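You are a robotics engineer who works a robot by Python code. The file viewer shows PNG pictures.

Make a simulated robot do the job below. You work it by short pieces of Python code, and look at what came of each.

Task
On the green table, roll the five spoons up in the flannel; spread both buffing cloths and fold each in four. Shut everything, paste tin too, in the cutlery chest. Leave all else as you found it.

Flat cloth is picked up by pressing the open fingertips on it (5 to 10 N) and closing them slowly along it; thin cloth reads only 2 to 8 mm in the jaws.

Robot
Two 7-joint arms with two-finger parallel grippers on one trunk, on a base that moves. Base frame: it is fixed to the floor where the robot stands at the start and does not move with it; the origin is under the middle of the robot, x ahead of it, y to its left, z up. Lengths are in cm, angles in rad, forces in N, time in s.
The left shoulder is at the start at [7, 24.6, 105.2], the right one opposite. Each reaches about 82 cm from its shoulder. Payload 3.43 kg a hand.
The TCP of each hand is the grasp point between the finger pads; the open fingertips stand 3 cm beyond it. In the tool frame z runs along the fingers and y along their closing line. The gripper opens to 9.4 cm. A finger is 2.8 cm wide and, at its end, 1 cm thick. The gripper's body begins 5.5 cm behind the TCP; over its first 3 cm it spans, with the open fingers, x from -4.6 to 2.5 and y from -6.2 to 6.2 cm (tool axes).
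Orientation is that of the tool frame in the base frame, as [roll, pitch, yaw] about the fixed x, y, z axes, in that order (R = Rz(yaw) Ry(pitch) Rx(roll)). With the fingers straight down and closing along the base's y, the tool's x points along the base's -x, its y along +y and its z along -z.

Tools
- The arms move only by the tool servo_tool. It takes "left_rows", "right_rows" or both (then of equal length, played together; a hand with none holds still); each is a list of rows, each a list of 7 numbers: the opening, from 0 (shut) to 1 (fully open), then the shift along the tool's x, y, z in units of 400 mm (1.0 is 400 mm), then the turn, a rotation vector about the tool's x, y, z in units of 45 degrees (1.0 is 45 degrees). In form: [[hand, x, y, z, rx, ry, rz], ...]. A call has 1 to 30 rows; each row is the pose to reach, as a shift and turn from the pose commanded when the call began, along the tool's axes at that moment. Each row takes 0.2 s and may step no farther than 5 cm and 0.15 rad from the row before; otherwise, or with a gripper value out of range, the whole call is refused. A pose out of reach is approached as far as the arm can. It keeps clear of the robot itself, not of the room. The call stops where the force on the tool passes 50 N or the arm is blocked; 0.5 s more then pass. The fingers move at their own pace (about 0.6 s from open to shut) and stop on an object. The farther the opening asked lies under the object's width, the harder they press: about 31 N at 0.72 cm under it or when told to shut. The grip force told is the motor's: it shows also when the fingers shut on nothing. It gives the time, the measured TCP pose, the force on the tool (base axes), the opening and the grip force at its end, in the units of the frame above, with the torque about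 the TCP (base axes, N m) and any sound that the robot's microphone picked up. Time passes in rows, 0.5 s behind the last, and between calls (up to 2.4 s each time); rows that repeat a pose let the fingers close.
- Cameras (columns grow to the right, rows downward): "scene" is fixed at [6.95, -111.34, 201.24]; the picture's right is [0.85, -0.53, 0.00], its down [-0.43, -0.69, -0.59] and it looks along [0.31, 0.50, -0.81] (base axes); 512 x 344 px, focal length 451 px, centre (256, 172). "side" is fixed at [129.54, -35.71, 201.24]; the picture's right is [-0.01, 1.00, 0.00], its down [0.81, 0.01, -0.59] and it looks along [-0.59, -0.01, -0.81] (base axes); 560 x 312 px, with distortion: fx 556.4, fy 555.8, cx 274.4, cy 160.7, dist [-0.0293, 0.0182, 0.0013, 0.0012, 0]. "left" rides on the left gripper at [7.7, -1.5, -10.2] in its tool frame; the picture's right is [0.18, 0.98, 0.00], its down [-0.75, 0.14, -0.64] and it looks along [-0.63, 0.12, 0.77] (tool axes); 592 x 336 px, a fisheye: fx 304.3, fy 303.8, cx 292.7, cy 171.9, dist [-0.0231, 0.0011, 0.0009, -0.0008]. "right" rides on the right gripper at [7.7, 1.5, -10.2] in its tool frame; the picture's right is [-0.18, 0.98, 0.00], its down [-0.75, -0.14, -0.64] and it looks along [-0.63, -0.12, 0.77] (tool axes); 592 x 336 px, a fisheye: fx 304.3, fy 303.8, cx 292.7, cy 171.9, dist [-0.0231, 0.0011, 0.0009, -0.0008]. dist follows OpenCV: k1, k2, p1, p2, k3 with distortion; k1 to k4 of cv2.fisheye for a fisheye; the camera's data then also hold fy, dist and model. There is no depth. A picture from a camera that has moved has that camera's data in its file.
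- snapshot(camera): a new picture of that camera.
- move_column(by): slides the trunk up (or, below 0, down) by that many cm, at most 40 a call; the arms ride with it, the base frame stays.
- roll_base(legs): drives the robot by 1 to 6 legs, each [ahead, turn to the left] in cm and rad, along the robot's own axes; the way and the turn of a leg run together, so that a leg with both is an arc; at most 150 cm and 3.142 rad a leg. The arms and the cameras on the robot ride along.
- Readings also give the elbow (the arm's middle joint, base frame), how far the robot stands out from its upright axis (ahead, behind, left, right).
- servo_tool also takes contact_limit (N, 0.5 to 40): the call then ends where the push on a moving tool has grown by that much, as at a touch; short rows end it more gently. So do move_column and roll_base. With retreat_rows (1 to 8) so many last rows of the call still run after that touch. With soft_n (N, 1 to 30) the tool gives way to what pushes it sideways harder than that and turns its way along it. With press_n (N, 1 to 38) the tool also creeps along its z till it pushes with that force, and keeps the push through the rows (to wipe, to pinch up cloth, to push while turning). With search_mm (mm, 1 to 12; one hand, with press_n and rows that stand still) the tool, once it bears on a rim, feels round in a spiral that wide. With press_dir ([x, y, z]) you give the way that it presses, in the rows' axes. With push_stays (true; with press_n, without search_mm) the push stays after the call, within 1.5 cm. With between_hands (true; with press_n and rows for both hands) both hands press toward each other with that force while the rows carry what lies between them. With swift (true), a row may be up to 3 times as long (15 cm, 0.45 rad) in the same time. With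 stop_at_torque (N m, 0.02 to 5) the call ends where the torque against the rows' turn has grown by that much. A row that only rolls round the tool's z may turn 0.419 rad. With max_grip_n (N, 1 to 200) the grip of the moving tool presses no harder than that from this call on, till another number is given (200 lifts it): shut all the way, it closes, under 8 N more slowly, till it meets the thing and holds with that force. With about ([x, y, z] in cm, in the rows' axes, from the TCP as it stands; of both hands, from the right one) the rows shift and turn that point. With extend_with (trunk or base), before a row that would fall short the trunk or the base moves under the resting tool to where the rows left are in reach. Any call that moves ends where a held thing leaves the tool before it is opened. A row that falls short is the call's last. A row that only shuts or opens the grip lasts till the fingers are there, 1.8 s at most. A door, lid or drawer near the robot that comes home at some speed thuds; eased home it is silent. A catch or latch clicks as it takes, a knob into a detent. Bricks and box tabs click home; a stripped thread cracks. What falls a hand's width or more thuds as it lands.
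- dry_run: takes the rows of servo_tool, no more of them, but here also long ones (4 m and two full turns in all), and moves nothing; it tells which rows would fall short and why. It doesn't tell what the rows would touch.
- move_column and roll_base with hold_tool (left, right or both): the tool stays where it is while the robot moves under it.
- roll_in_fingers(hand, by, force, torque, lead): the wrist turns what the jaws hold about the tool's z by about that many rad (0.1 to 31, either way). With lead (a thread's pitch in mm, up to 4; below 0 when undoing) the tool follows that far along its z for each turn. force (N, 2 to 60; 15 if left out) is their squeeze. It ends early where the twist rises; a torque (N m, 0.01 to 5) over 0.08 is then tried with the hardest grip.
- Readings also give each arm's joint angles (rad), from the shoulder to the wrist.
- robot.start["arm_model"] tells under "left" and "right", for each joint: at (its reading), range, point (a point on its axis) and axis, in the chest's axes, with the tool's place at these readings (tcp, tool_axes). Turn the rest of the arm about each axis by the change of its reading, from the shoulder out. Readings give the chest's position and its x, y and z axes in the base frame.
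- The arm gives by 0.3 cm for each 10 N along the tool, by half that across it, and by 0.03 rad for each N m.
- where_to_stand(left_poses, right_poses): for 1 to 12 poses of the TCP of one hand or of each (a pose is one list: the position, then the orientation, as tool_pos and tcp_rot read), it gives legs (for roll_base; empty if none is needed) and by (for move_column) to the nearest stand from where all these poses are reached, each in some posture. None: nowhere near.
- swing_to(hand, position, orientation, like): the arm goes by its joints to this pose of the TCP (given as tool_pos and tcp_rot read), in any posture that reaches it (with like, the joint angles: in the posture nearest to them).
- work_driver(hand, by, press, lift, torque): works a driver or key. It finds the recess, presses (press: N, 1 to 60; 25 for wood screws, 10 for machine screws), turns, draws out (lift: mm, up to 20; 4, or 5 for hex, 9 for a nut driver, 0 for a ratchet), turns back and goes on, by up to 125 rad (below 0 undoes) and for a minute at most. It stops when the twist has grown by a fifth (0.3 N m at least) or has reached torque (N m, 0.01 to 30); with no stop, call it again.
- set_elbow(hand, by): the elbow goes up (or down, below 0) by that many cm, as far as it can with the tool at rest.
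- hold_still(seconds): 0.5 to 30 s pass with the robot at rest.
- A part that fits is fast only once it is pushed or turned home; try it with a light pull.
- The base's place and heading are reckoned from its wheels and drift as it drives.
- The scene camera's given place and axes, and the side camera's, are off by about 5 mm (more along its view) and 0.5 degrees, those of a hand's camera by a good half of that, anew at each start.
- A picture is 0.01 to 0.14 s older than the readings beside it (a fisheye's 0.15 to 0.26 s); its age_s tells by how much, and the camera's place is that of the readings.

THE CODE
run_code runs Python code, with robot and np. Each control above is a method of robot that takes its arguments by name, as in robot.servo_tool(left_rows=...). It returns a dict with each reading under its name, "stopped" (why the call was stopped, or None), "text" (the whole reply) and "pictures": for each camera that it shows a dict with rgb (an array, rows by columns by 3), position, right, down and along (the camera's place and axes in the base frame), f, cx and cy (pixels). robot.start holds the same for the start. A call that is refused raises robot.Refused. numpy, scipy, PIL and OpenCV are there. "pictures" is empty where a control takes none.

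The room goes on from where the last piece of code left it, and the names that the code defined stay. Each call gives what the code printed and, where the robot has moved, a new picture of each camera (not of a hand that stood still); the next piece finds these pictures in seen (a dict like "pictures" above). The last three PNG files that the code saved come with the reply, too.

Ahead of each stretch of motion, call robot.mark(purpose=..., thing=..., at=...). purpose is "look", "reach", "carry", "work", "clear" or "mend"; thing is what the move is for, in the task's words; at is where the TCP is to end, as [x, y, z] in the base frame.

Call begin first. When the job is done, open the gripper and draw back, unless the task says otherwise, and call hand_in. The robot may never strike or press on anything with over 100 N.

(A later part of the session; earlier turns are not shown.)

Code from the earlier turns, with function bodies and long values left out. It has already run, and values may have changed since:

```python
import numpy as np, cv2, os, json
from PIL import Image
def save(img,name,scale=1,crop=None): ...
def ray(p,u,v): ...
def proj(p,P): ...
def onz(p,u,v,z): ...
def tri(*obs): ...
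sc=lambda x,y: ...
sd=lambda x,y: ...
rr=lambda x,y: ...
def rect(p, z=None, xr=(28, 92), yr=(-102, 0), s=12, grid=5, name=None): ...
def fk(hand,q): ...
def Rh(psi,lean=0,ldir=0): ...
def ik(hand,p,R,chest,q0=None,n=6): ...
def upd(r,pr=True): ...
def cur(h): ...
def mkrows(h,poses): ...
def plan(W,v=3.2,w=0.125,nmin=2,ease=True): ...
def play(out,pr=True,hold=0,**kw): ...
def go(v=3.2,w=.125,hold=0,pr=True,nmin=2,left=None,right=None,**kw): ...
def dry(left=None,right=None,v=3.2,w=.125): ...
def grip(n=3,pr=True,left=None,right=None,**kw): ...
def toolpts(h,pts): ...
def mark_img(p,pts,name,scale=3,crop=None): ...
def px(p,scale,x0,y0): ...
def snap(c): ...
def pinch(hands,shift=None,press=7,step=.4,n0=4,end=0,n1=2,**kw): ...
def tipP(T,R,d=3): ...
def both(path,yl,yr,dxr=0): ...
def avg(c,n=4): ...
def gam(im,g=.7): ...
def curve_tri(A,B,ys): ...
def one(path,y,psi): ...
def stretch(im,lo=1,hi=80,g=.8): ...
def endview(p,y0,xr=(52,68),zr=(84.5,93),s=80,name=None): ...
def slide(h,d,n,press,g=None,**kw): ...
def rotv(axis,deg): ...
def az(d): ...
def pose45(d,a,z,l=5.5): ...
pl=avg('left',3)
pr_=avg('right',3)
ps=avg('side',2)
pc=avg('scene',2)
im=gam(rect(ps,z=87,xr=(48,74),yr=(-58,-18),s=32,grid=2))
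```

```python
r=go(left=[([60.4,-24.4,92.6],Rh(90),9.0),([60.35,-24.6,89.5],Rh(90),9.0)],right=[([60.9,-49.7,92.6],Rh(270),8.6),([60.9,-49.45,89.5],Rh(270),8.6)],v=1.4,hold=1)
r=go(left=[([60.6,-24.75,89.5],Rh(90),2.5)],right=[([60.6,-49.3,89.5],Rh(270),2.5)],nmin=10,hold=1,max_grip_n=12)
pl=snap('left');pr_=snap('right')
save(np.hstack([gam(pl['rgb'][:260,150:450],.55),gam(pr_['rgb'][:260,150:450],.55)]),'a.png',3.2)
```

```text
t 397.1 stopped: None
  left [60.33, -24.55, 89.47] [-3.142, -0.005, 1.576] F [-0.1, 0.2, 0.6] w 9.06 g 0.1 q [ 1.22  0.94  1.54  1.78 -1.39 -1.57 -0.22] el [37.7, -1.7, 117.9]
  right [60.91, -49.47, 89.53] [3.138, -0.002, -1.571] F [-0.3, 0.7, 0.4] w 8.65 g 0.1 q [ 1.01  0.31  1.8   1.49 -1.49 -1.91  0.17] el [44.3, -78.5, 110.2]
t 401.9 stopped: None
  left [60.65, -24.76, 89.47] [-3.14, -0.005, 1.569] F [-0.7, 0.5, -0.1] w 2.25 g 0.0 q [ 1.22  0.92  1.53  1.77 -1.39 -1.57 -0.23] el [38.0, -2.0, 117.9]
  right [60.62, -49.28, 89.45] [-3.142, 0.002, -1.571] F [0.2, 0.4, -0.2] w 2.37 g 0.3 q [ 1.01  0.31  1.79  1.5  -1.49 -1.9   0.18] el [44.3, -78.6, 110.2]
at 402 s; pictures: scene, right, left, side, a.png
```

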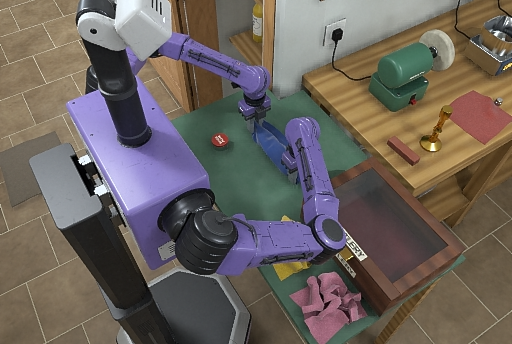

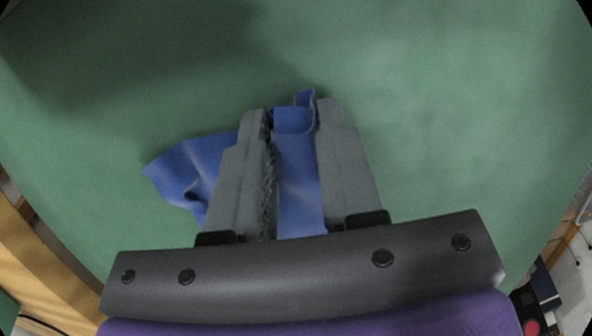

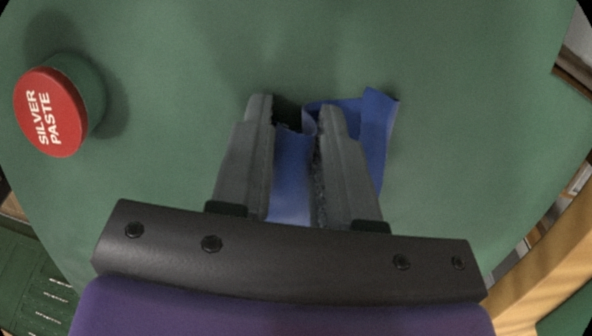

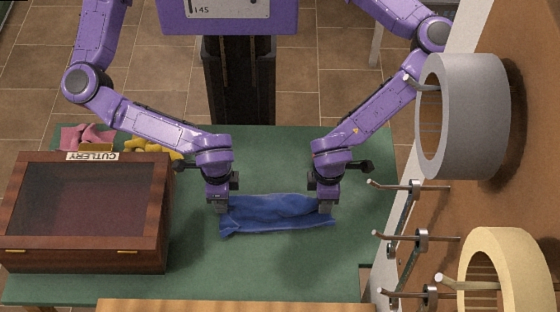

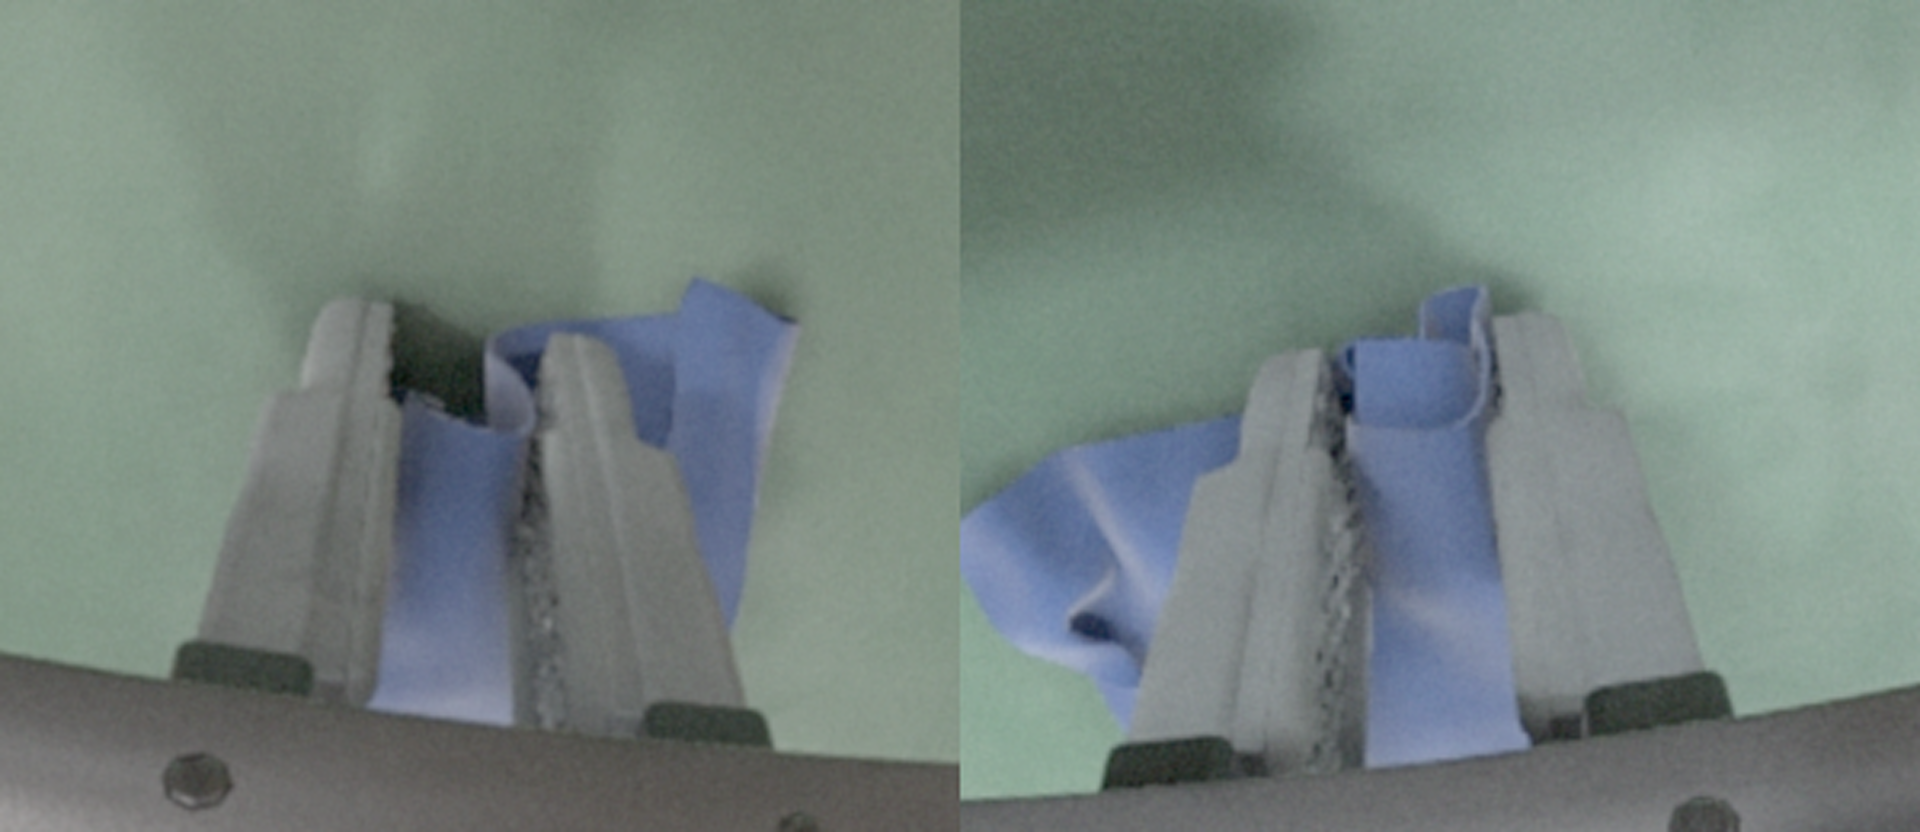

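```python
r=go(left=[([60.6,-25.35,89.42],Rh(90),2.3),([60.6,-25.35,89.42],Rh(90),0)],right=[([60.6,-49.25,89.42],Rh(270),2.3),([60.6,-49.2,89.42],Rh(270),0)],nmin=7,hold=4,max_grip_n=12)
pl=snap('left');pr_=snap('right');ps=avg('side',2)
save(np.hstack([gam(pl['rgb'][:260,150:450],.55),gam(pr_['rgb'][:260,150:450],.55)]),'a.png',3.2)
im=gam(rect(ps,z=87,xr=(48,74),yr=(-58,-18),s=32,grid=2));Image.fromarray(im).save('b.png')
```

```text
t 405.6 stopped: None
  left [60.62, -25.33, 89.47] [-3.14, 0.003, 1.569] F [-0.5, 0.5, 0.2] w 0.62 g 13.4 q [ 1.22  0.92  1.53  1.77 -1.39 -1.56 -0.22] el [38.2, -2.1, 117.9]
  right [60.61, -49.24, 89.47] [-3.142, 0.002, -1.571] F [0.0, 0.1, 0.5] w 0.67 g 24.0 q [ 1.01  0.31  1.79  1.5  -1.49 -1.9   0.18] el [44.3, -78.6, 110.3]
at 406 s; pictures: scene, right, left, side, a.png, b.png
```

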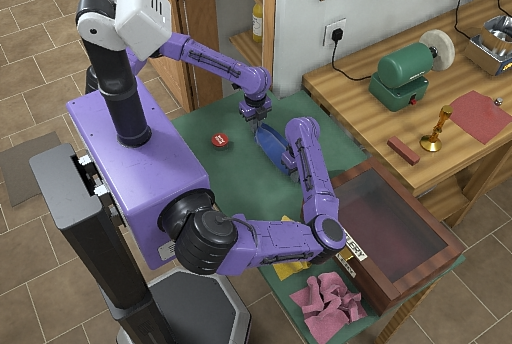

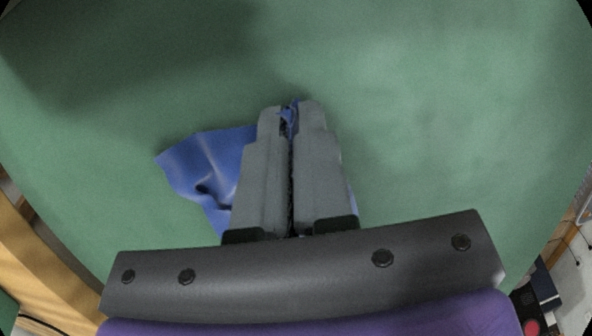

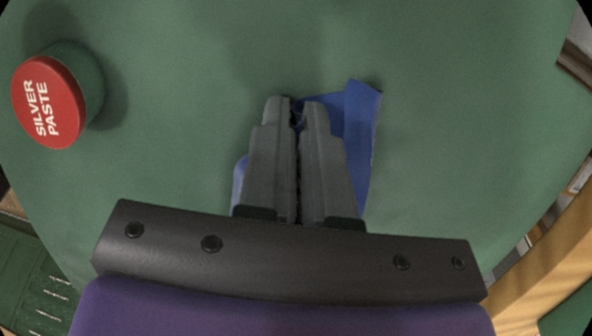

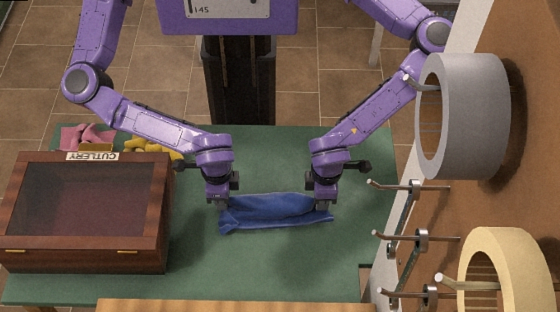

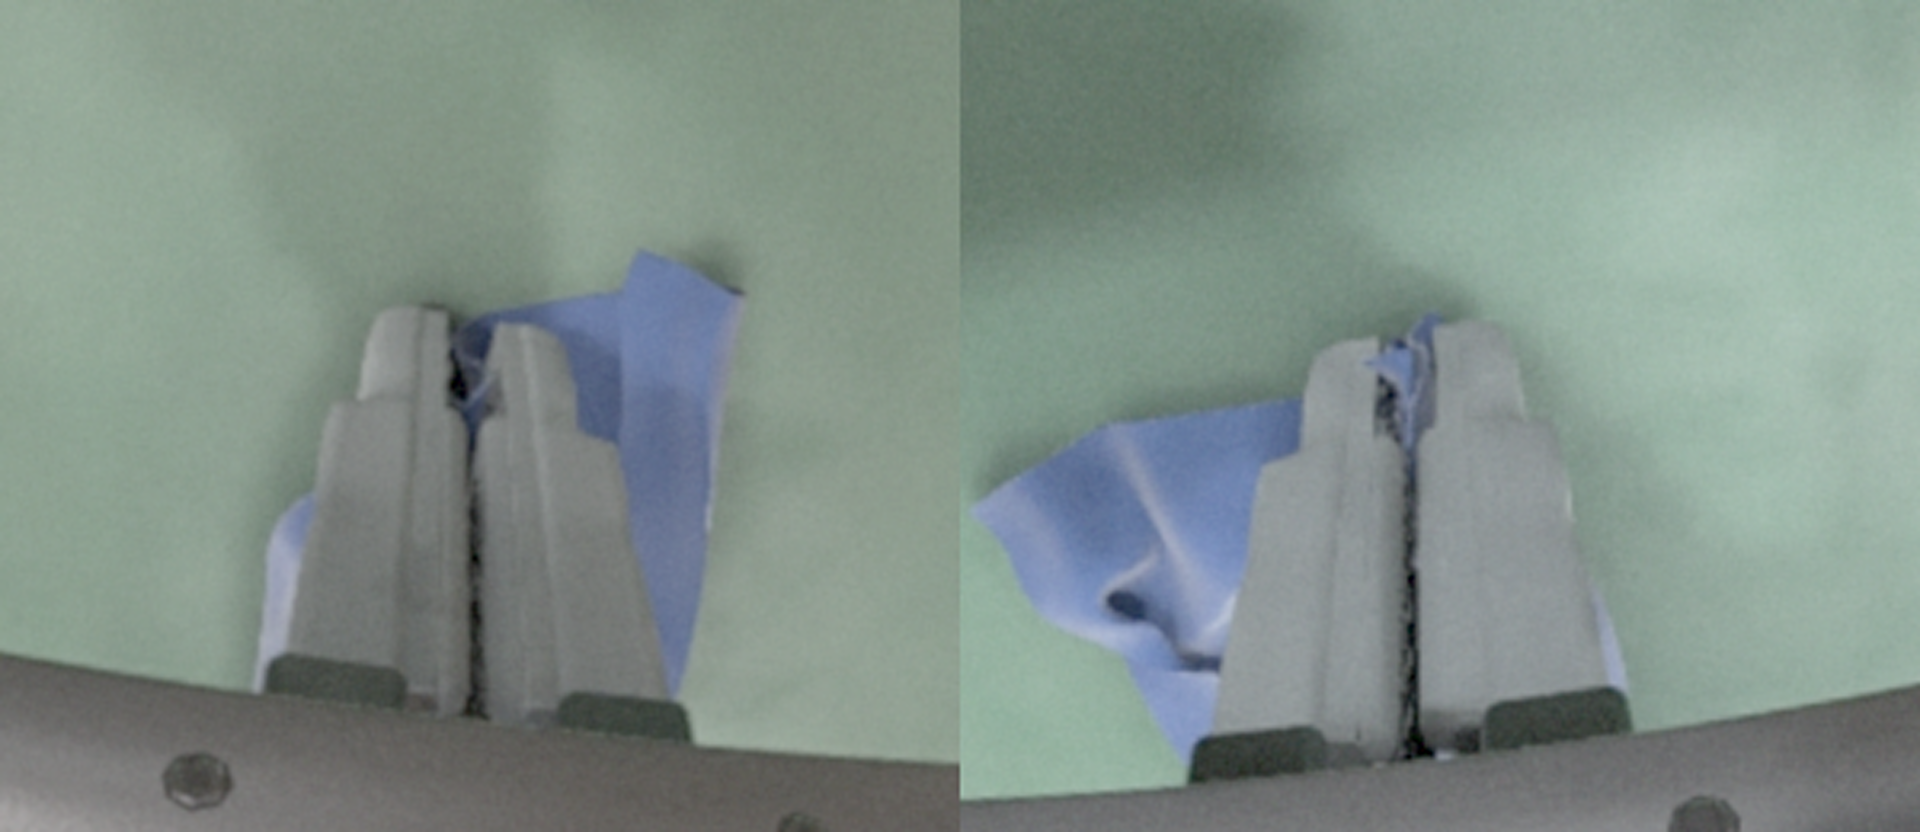

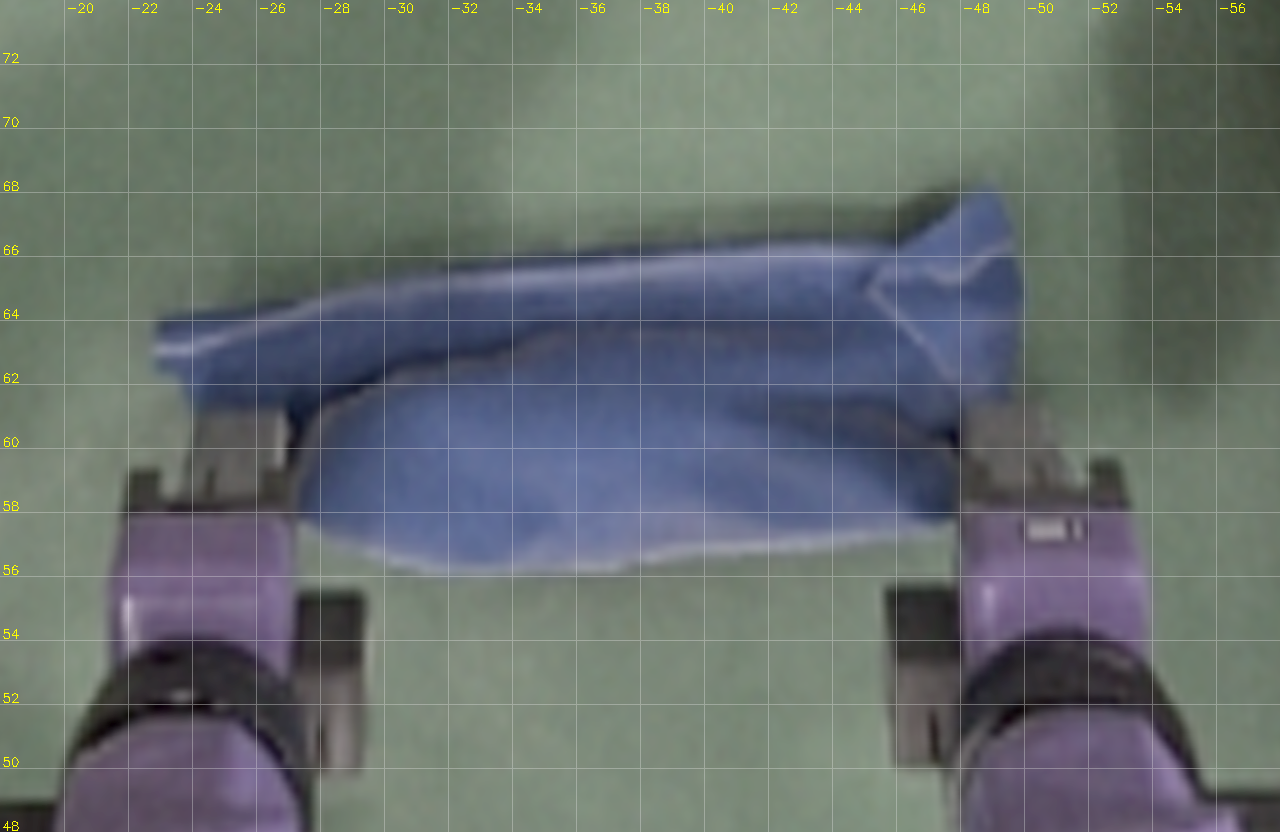

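```python
robot.mark(purpose='work',thing='flannel roll, end tucked under',at=[60,-25.4,94])
r=go(left=[([60.6,-25.35,89.6],Rh(90),0),([60.6,-25.4,93.0],Rh(90),0)],right=[([60.6,-49.2,89.6],Rh(270),0),([60.6,-49.15,93.0],Rh(270),0)],v=.6,hold=3,max_grip_n=200)
pl=snap('left');pr_=snap('right');ps=avg('side',2);pc=avg('scene',2)
save(np.hstack([gam(pl['rgb'][:260,150:450],.55),gam(pr_['rgb'][:260,150:450],.55)]),'a.png',3.2)
save(gam(ps['rgb']),'b.png',9,(195,165,355,260))
save(gam(pc['rgb']),'c.png',10,(225,100,335,200))
```

```text
t 408.0 stopped: None
  left [60.6, -25.39, 92.93] [-3.14, 0.003, 1.569] F [-0.5, -0.2, -2.2] w 0.62 g 13.2 q [ 1.27  0.94  1.56  1.82 -1.31 -1.64 -0.18] el [38.0, -1.6, 119.2]
  right [60.58, -49.11, 92.93] [-3.142, 0.002, -1.571] F [0.1, 0.8, -1.1] w 0.64 g 23.3 q [ 1.07  0.32  1.8   1.55 -1.4  -1.97  0.24] el [45.1, -78.9, 111.9]
at 408 s; pictures: scene, right, left, side, a.png, b.png, c.png
```

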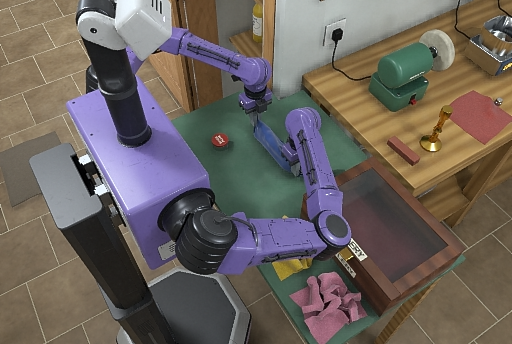

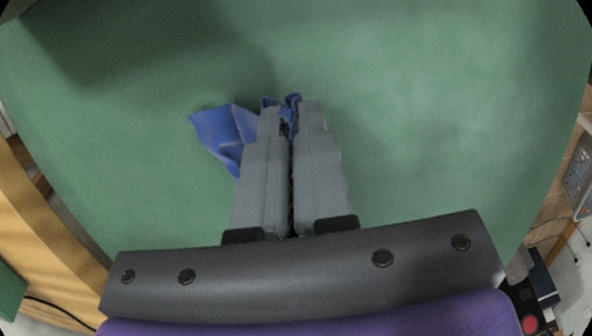

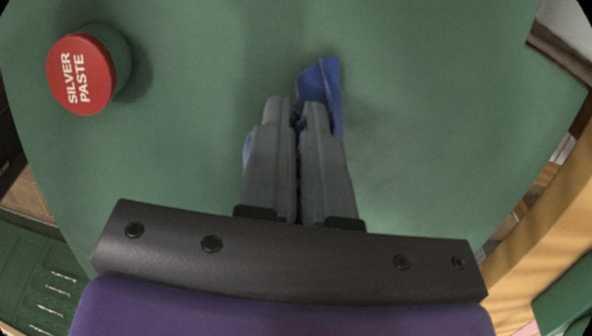

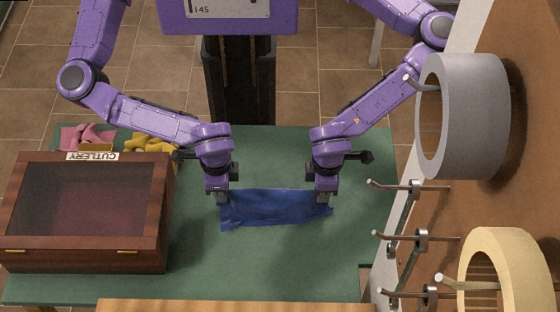

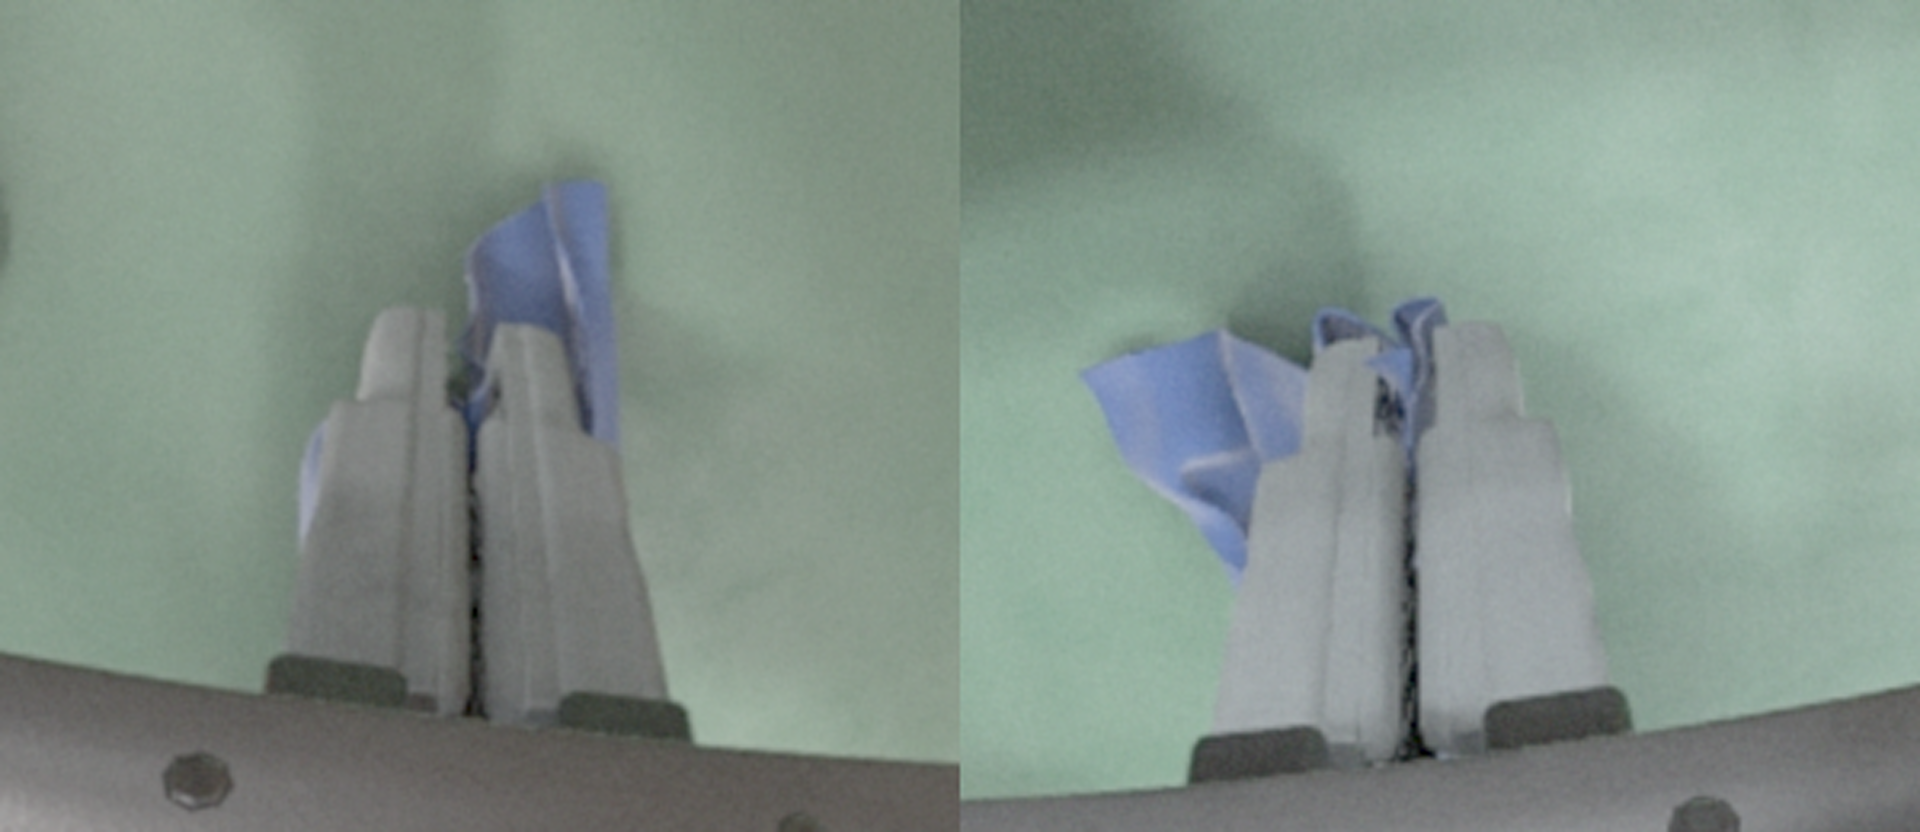

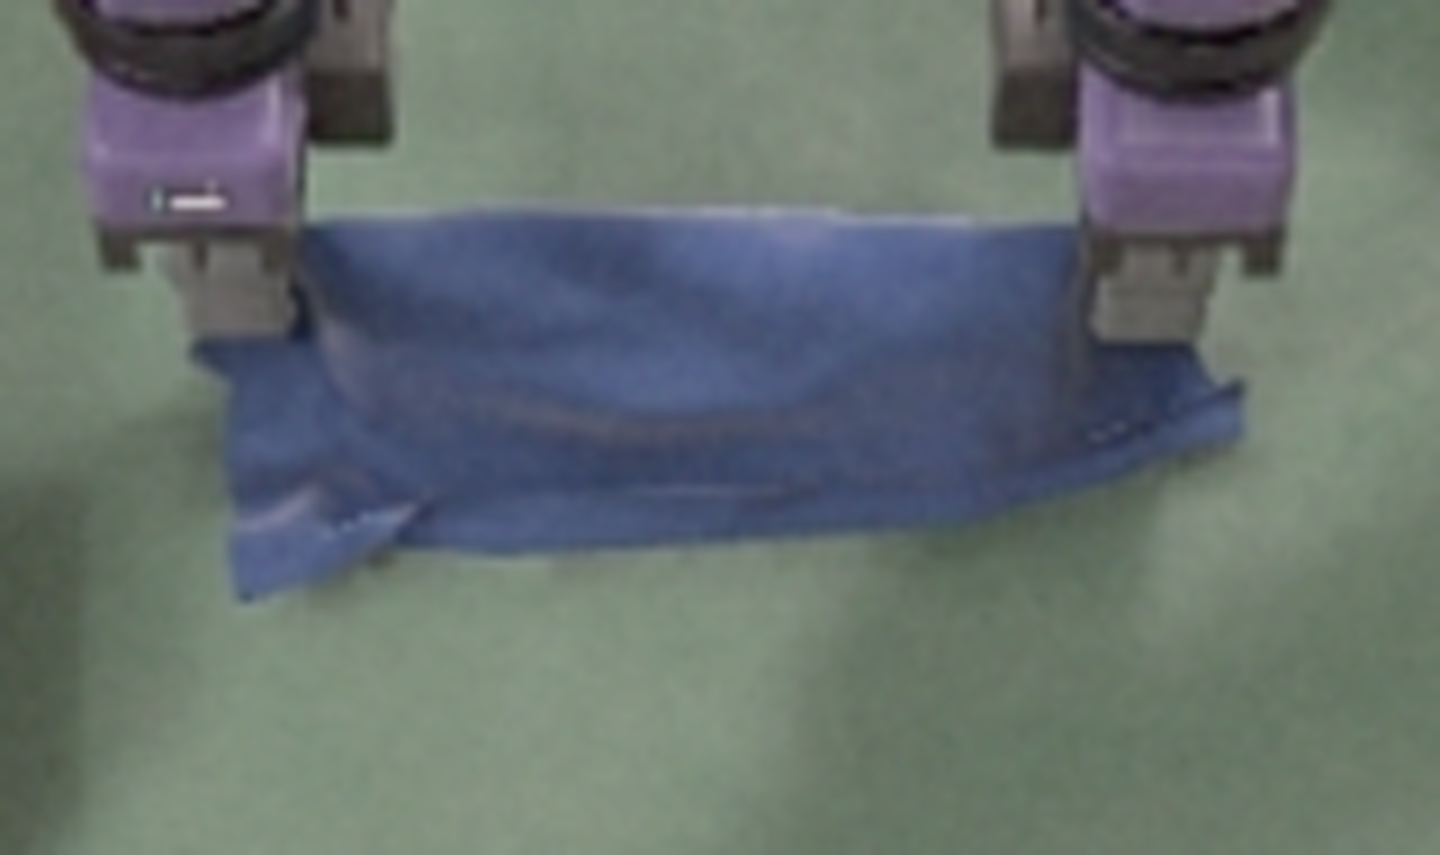

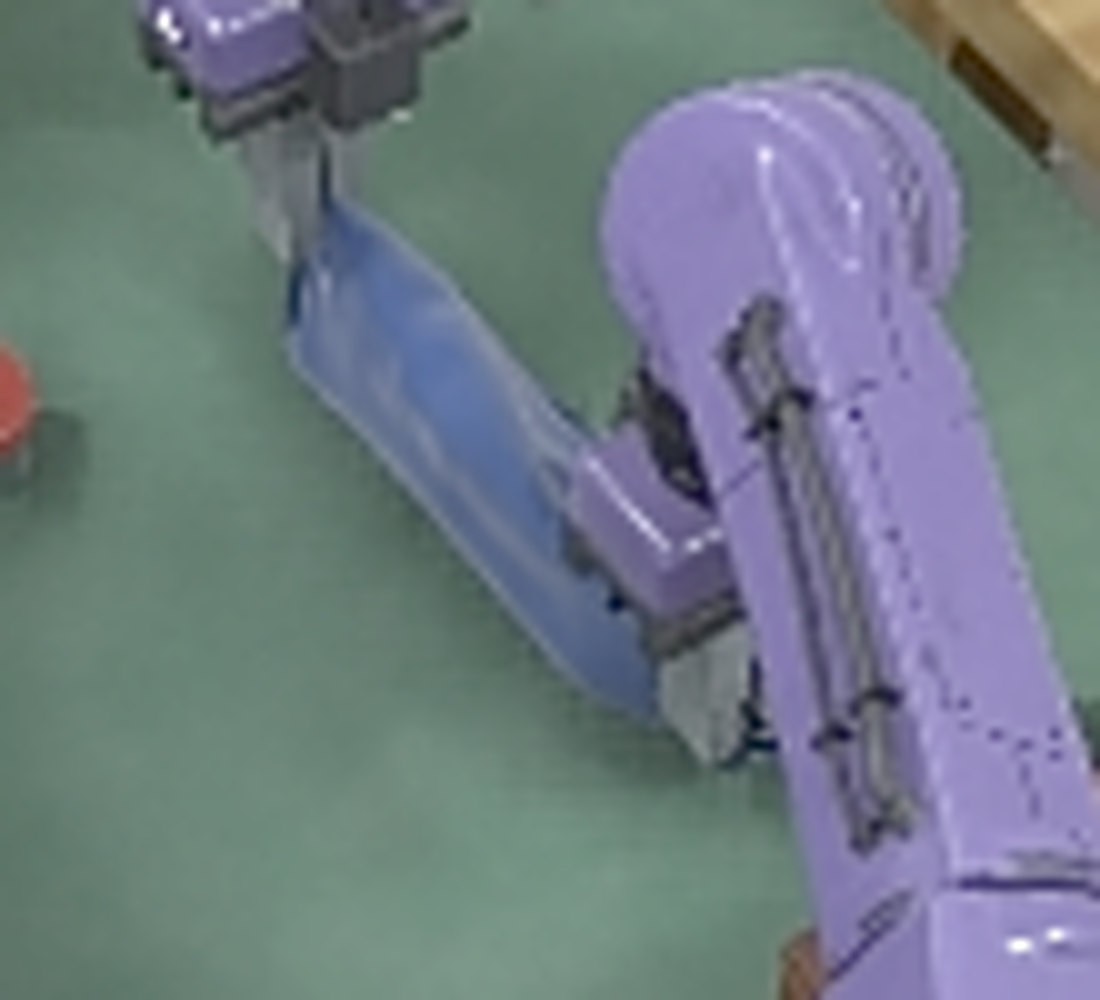

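```python
W=both([(59,91.3,8,0),(56.5,92.3,20,0)],-25.4,-49.15)
d=dry(**W)
r=go(**W,v=.9,w=.07,hold=3)
pl=snap('left');pr_=snap('right');ps=avg('side',2);pc=avg('scene',2)
save(np.hstack([gam(pl['rgb'][:260,150:450],.55),gam(pr_['rgb'][:260,150:450],.55)]),'a.png',3.2)
save(gam(ps['rgb']),'b.png',9,(195,145,355,240))
save(gam(pc['rgb']),'c.png',10,(220,100,330,200))
```

```text
5 rows; every row is in reach
t 413.0 stopped: None
  left [57.48, -25.44, 95.13] [-2.798, -0.002, 1.571] F [0.3, -0.7, -1.1] w 0.62 g 13.6 q [ 1.36  0.87  1.51  1.69 -0.85 -1.96 -0.11] el [39.9, -3.1, 120.3]
  right [57.57, -49.14, 95.13] [2.791, -0.003, -1.571] F [0.0, 0.5, -1.3] w 0.64 g 23.6 q [ 1.13  0.27  1.8   1.41 -0.92 -2.19  0.32] el [46.1, -77.5, 113.4]
at 413 s; pictures: scene, right, left, side, a.png, b.png, c.png
```

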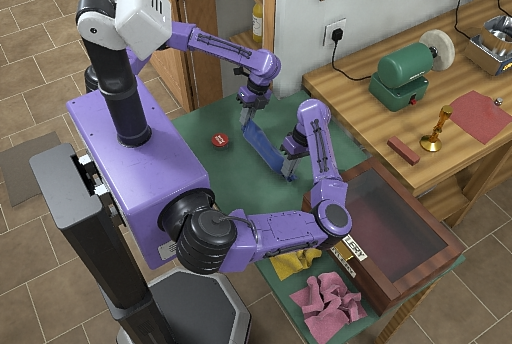

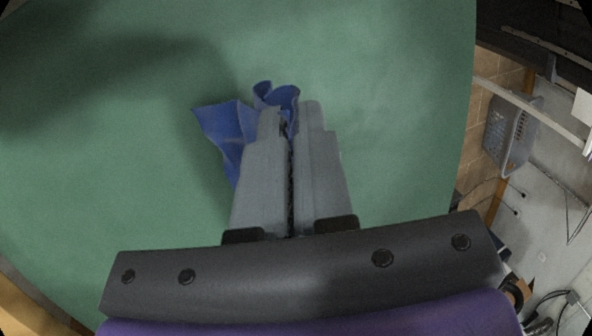

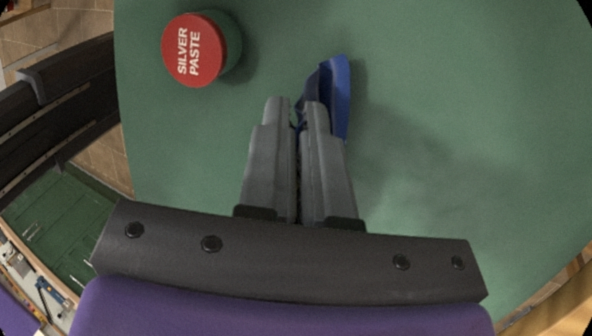

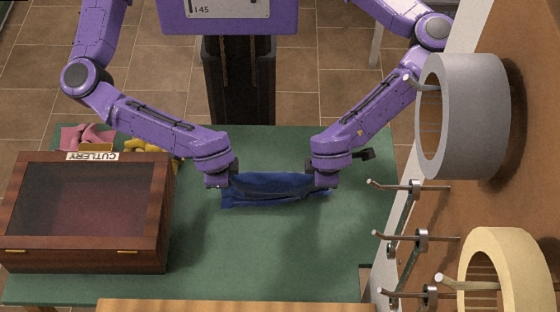

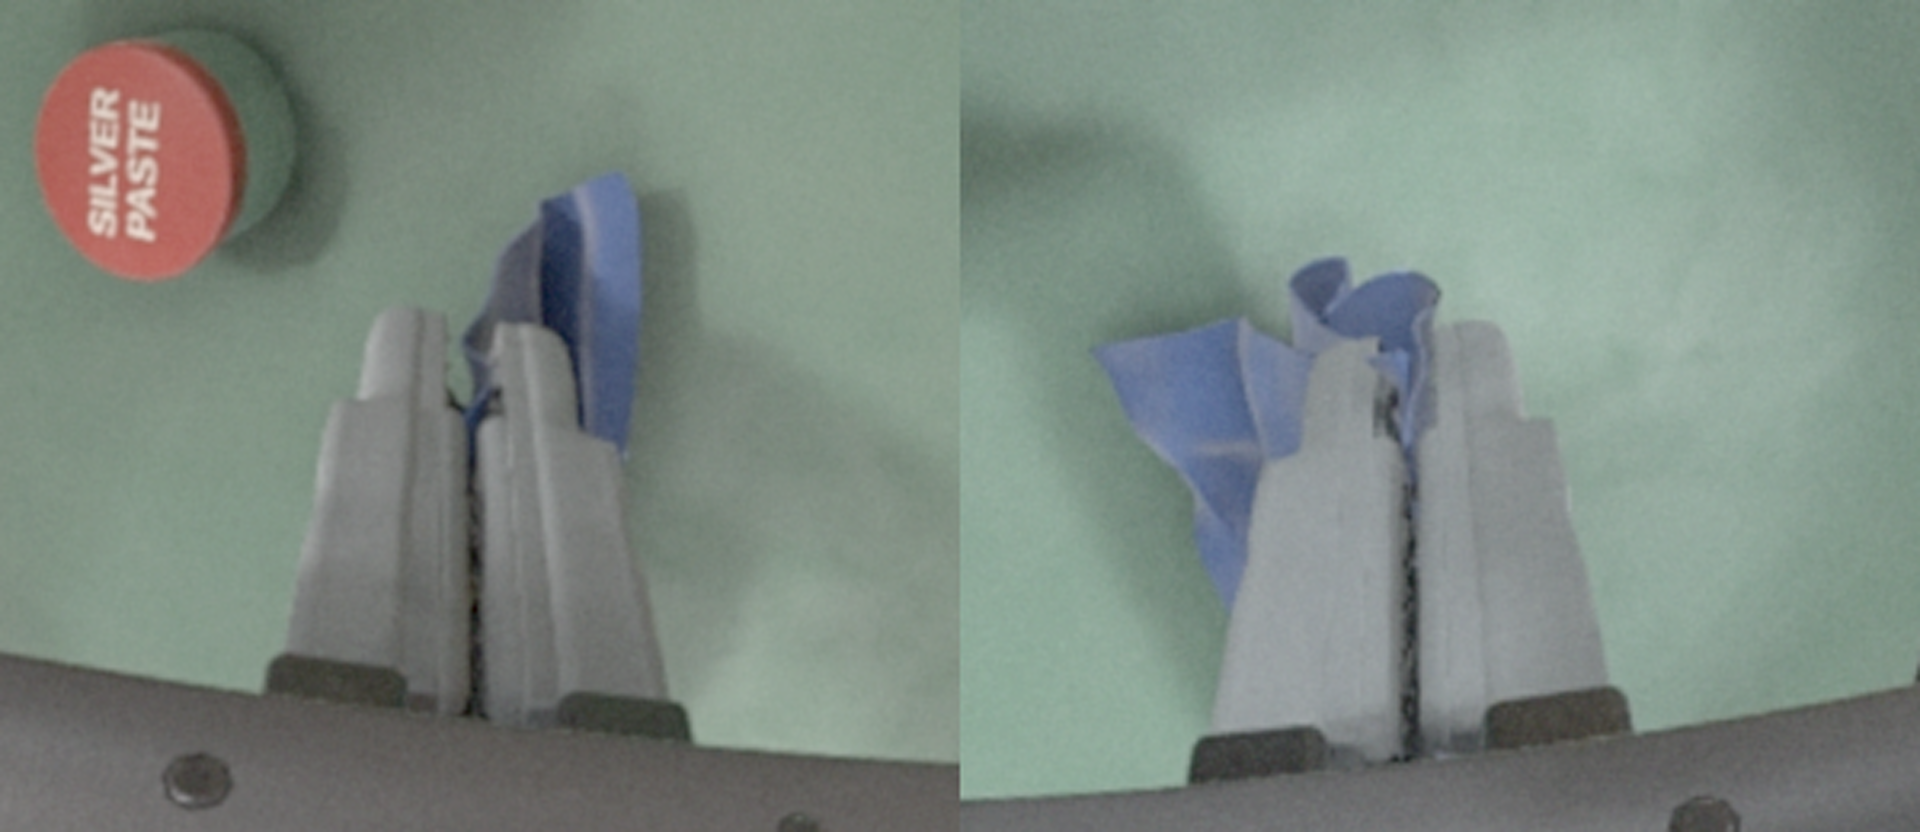

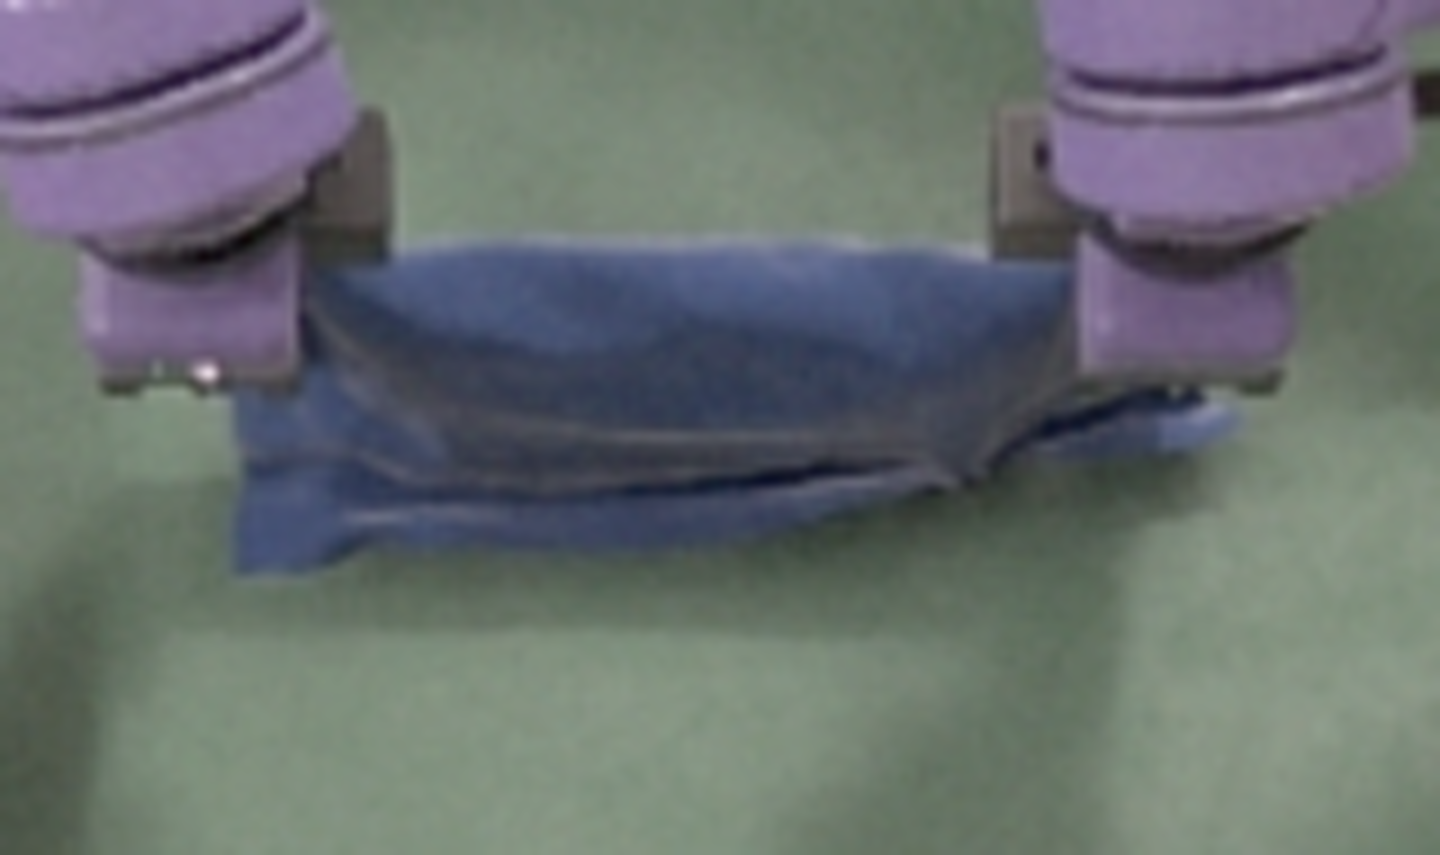

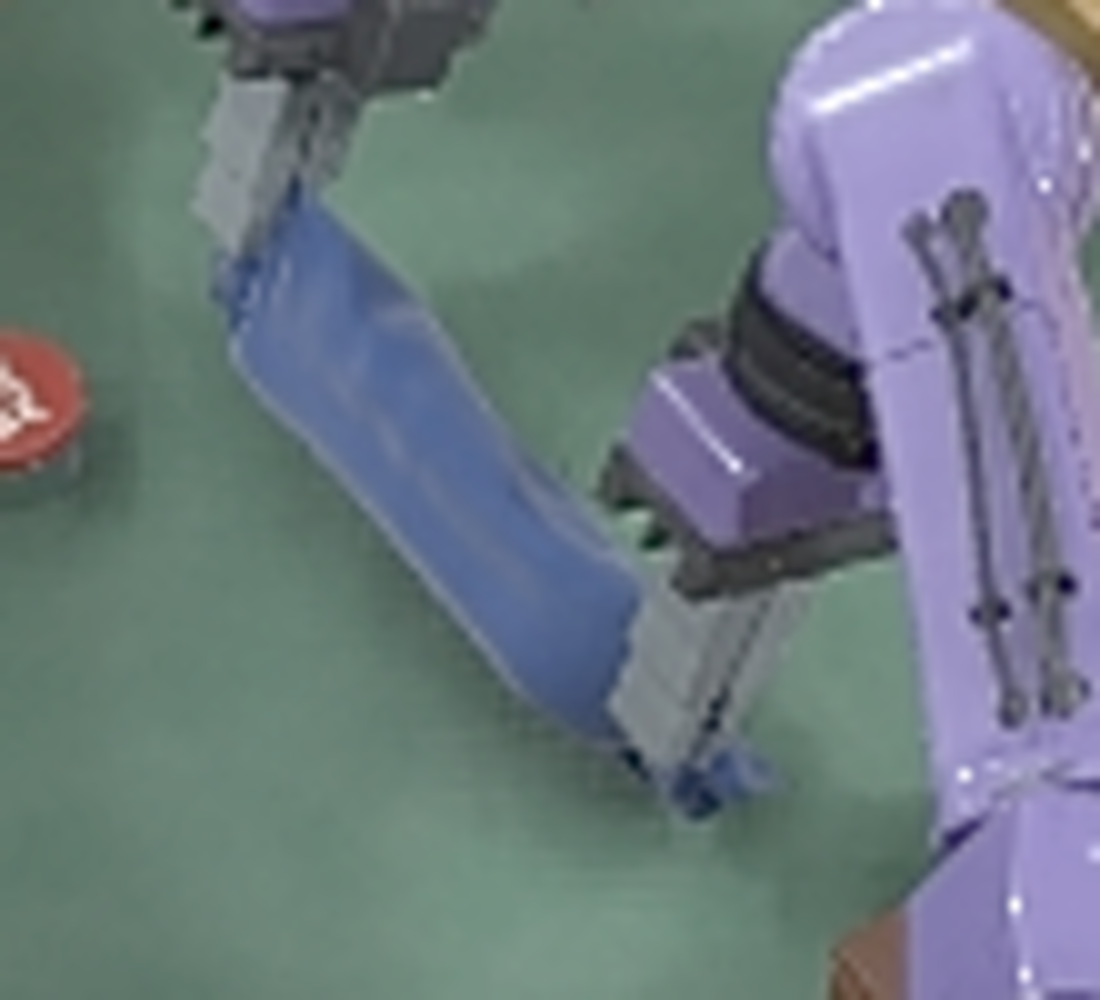

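```python
W=both([(58.3,90.8,6,0),(57.6,89.2,-10,0),(55,87.8,-26,0),(52.6,87.15,-36,0)],-25.4,-49.15)
d=dry(**W)
r=go(**W,v=.9,w=.09,hold=2)
pl=snap('left');pr_=snap('right');ps=avg('side',2);pc=avg('scene',2)
save(np.hstack([gam(pl['rgb'][:260,150:450],.55),gam(pr_['rgb'][:260,150:450],.55)]),'a.png',3.2)
im=gam(rect(ps,z=87.5,xr=(44,70),yr=(-58,-18),s=32,grid=2));Image.fromarray(im).save('b.png')
save(gam(pc['rgb']),'c.png',10,(220,100,330,200))
```

```text
10 rows; every row is in reach
t 416.6 stopped: None
  left [50.9, -25.41, 89.7] [2.515, 0.0, 1.574] F [3.0, 1.2, 1.2] w 0.62 g 13.6 q [ 0.97  1.27  1.4   2.4  -2.58 -1.33  0.34] el [28.5, 3.5, 118.0]
  right [50.77, -49.14, 89.6] [-2.508, 0.0, -1.567] F [2.0, 1.2, 0.8] w 0.64 g 24.4 q [ 0.87  0.46  1.5   2.09 -2.29 -1.98  0.73] el [40.5, -82.7, 107.1]
at 417 s; pictures: scene, right, left, side, a.png, b.png, c.png
```

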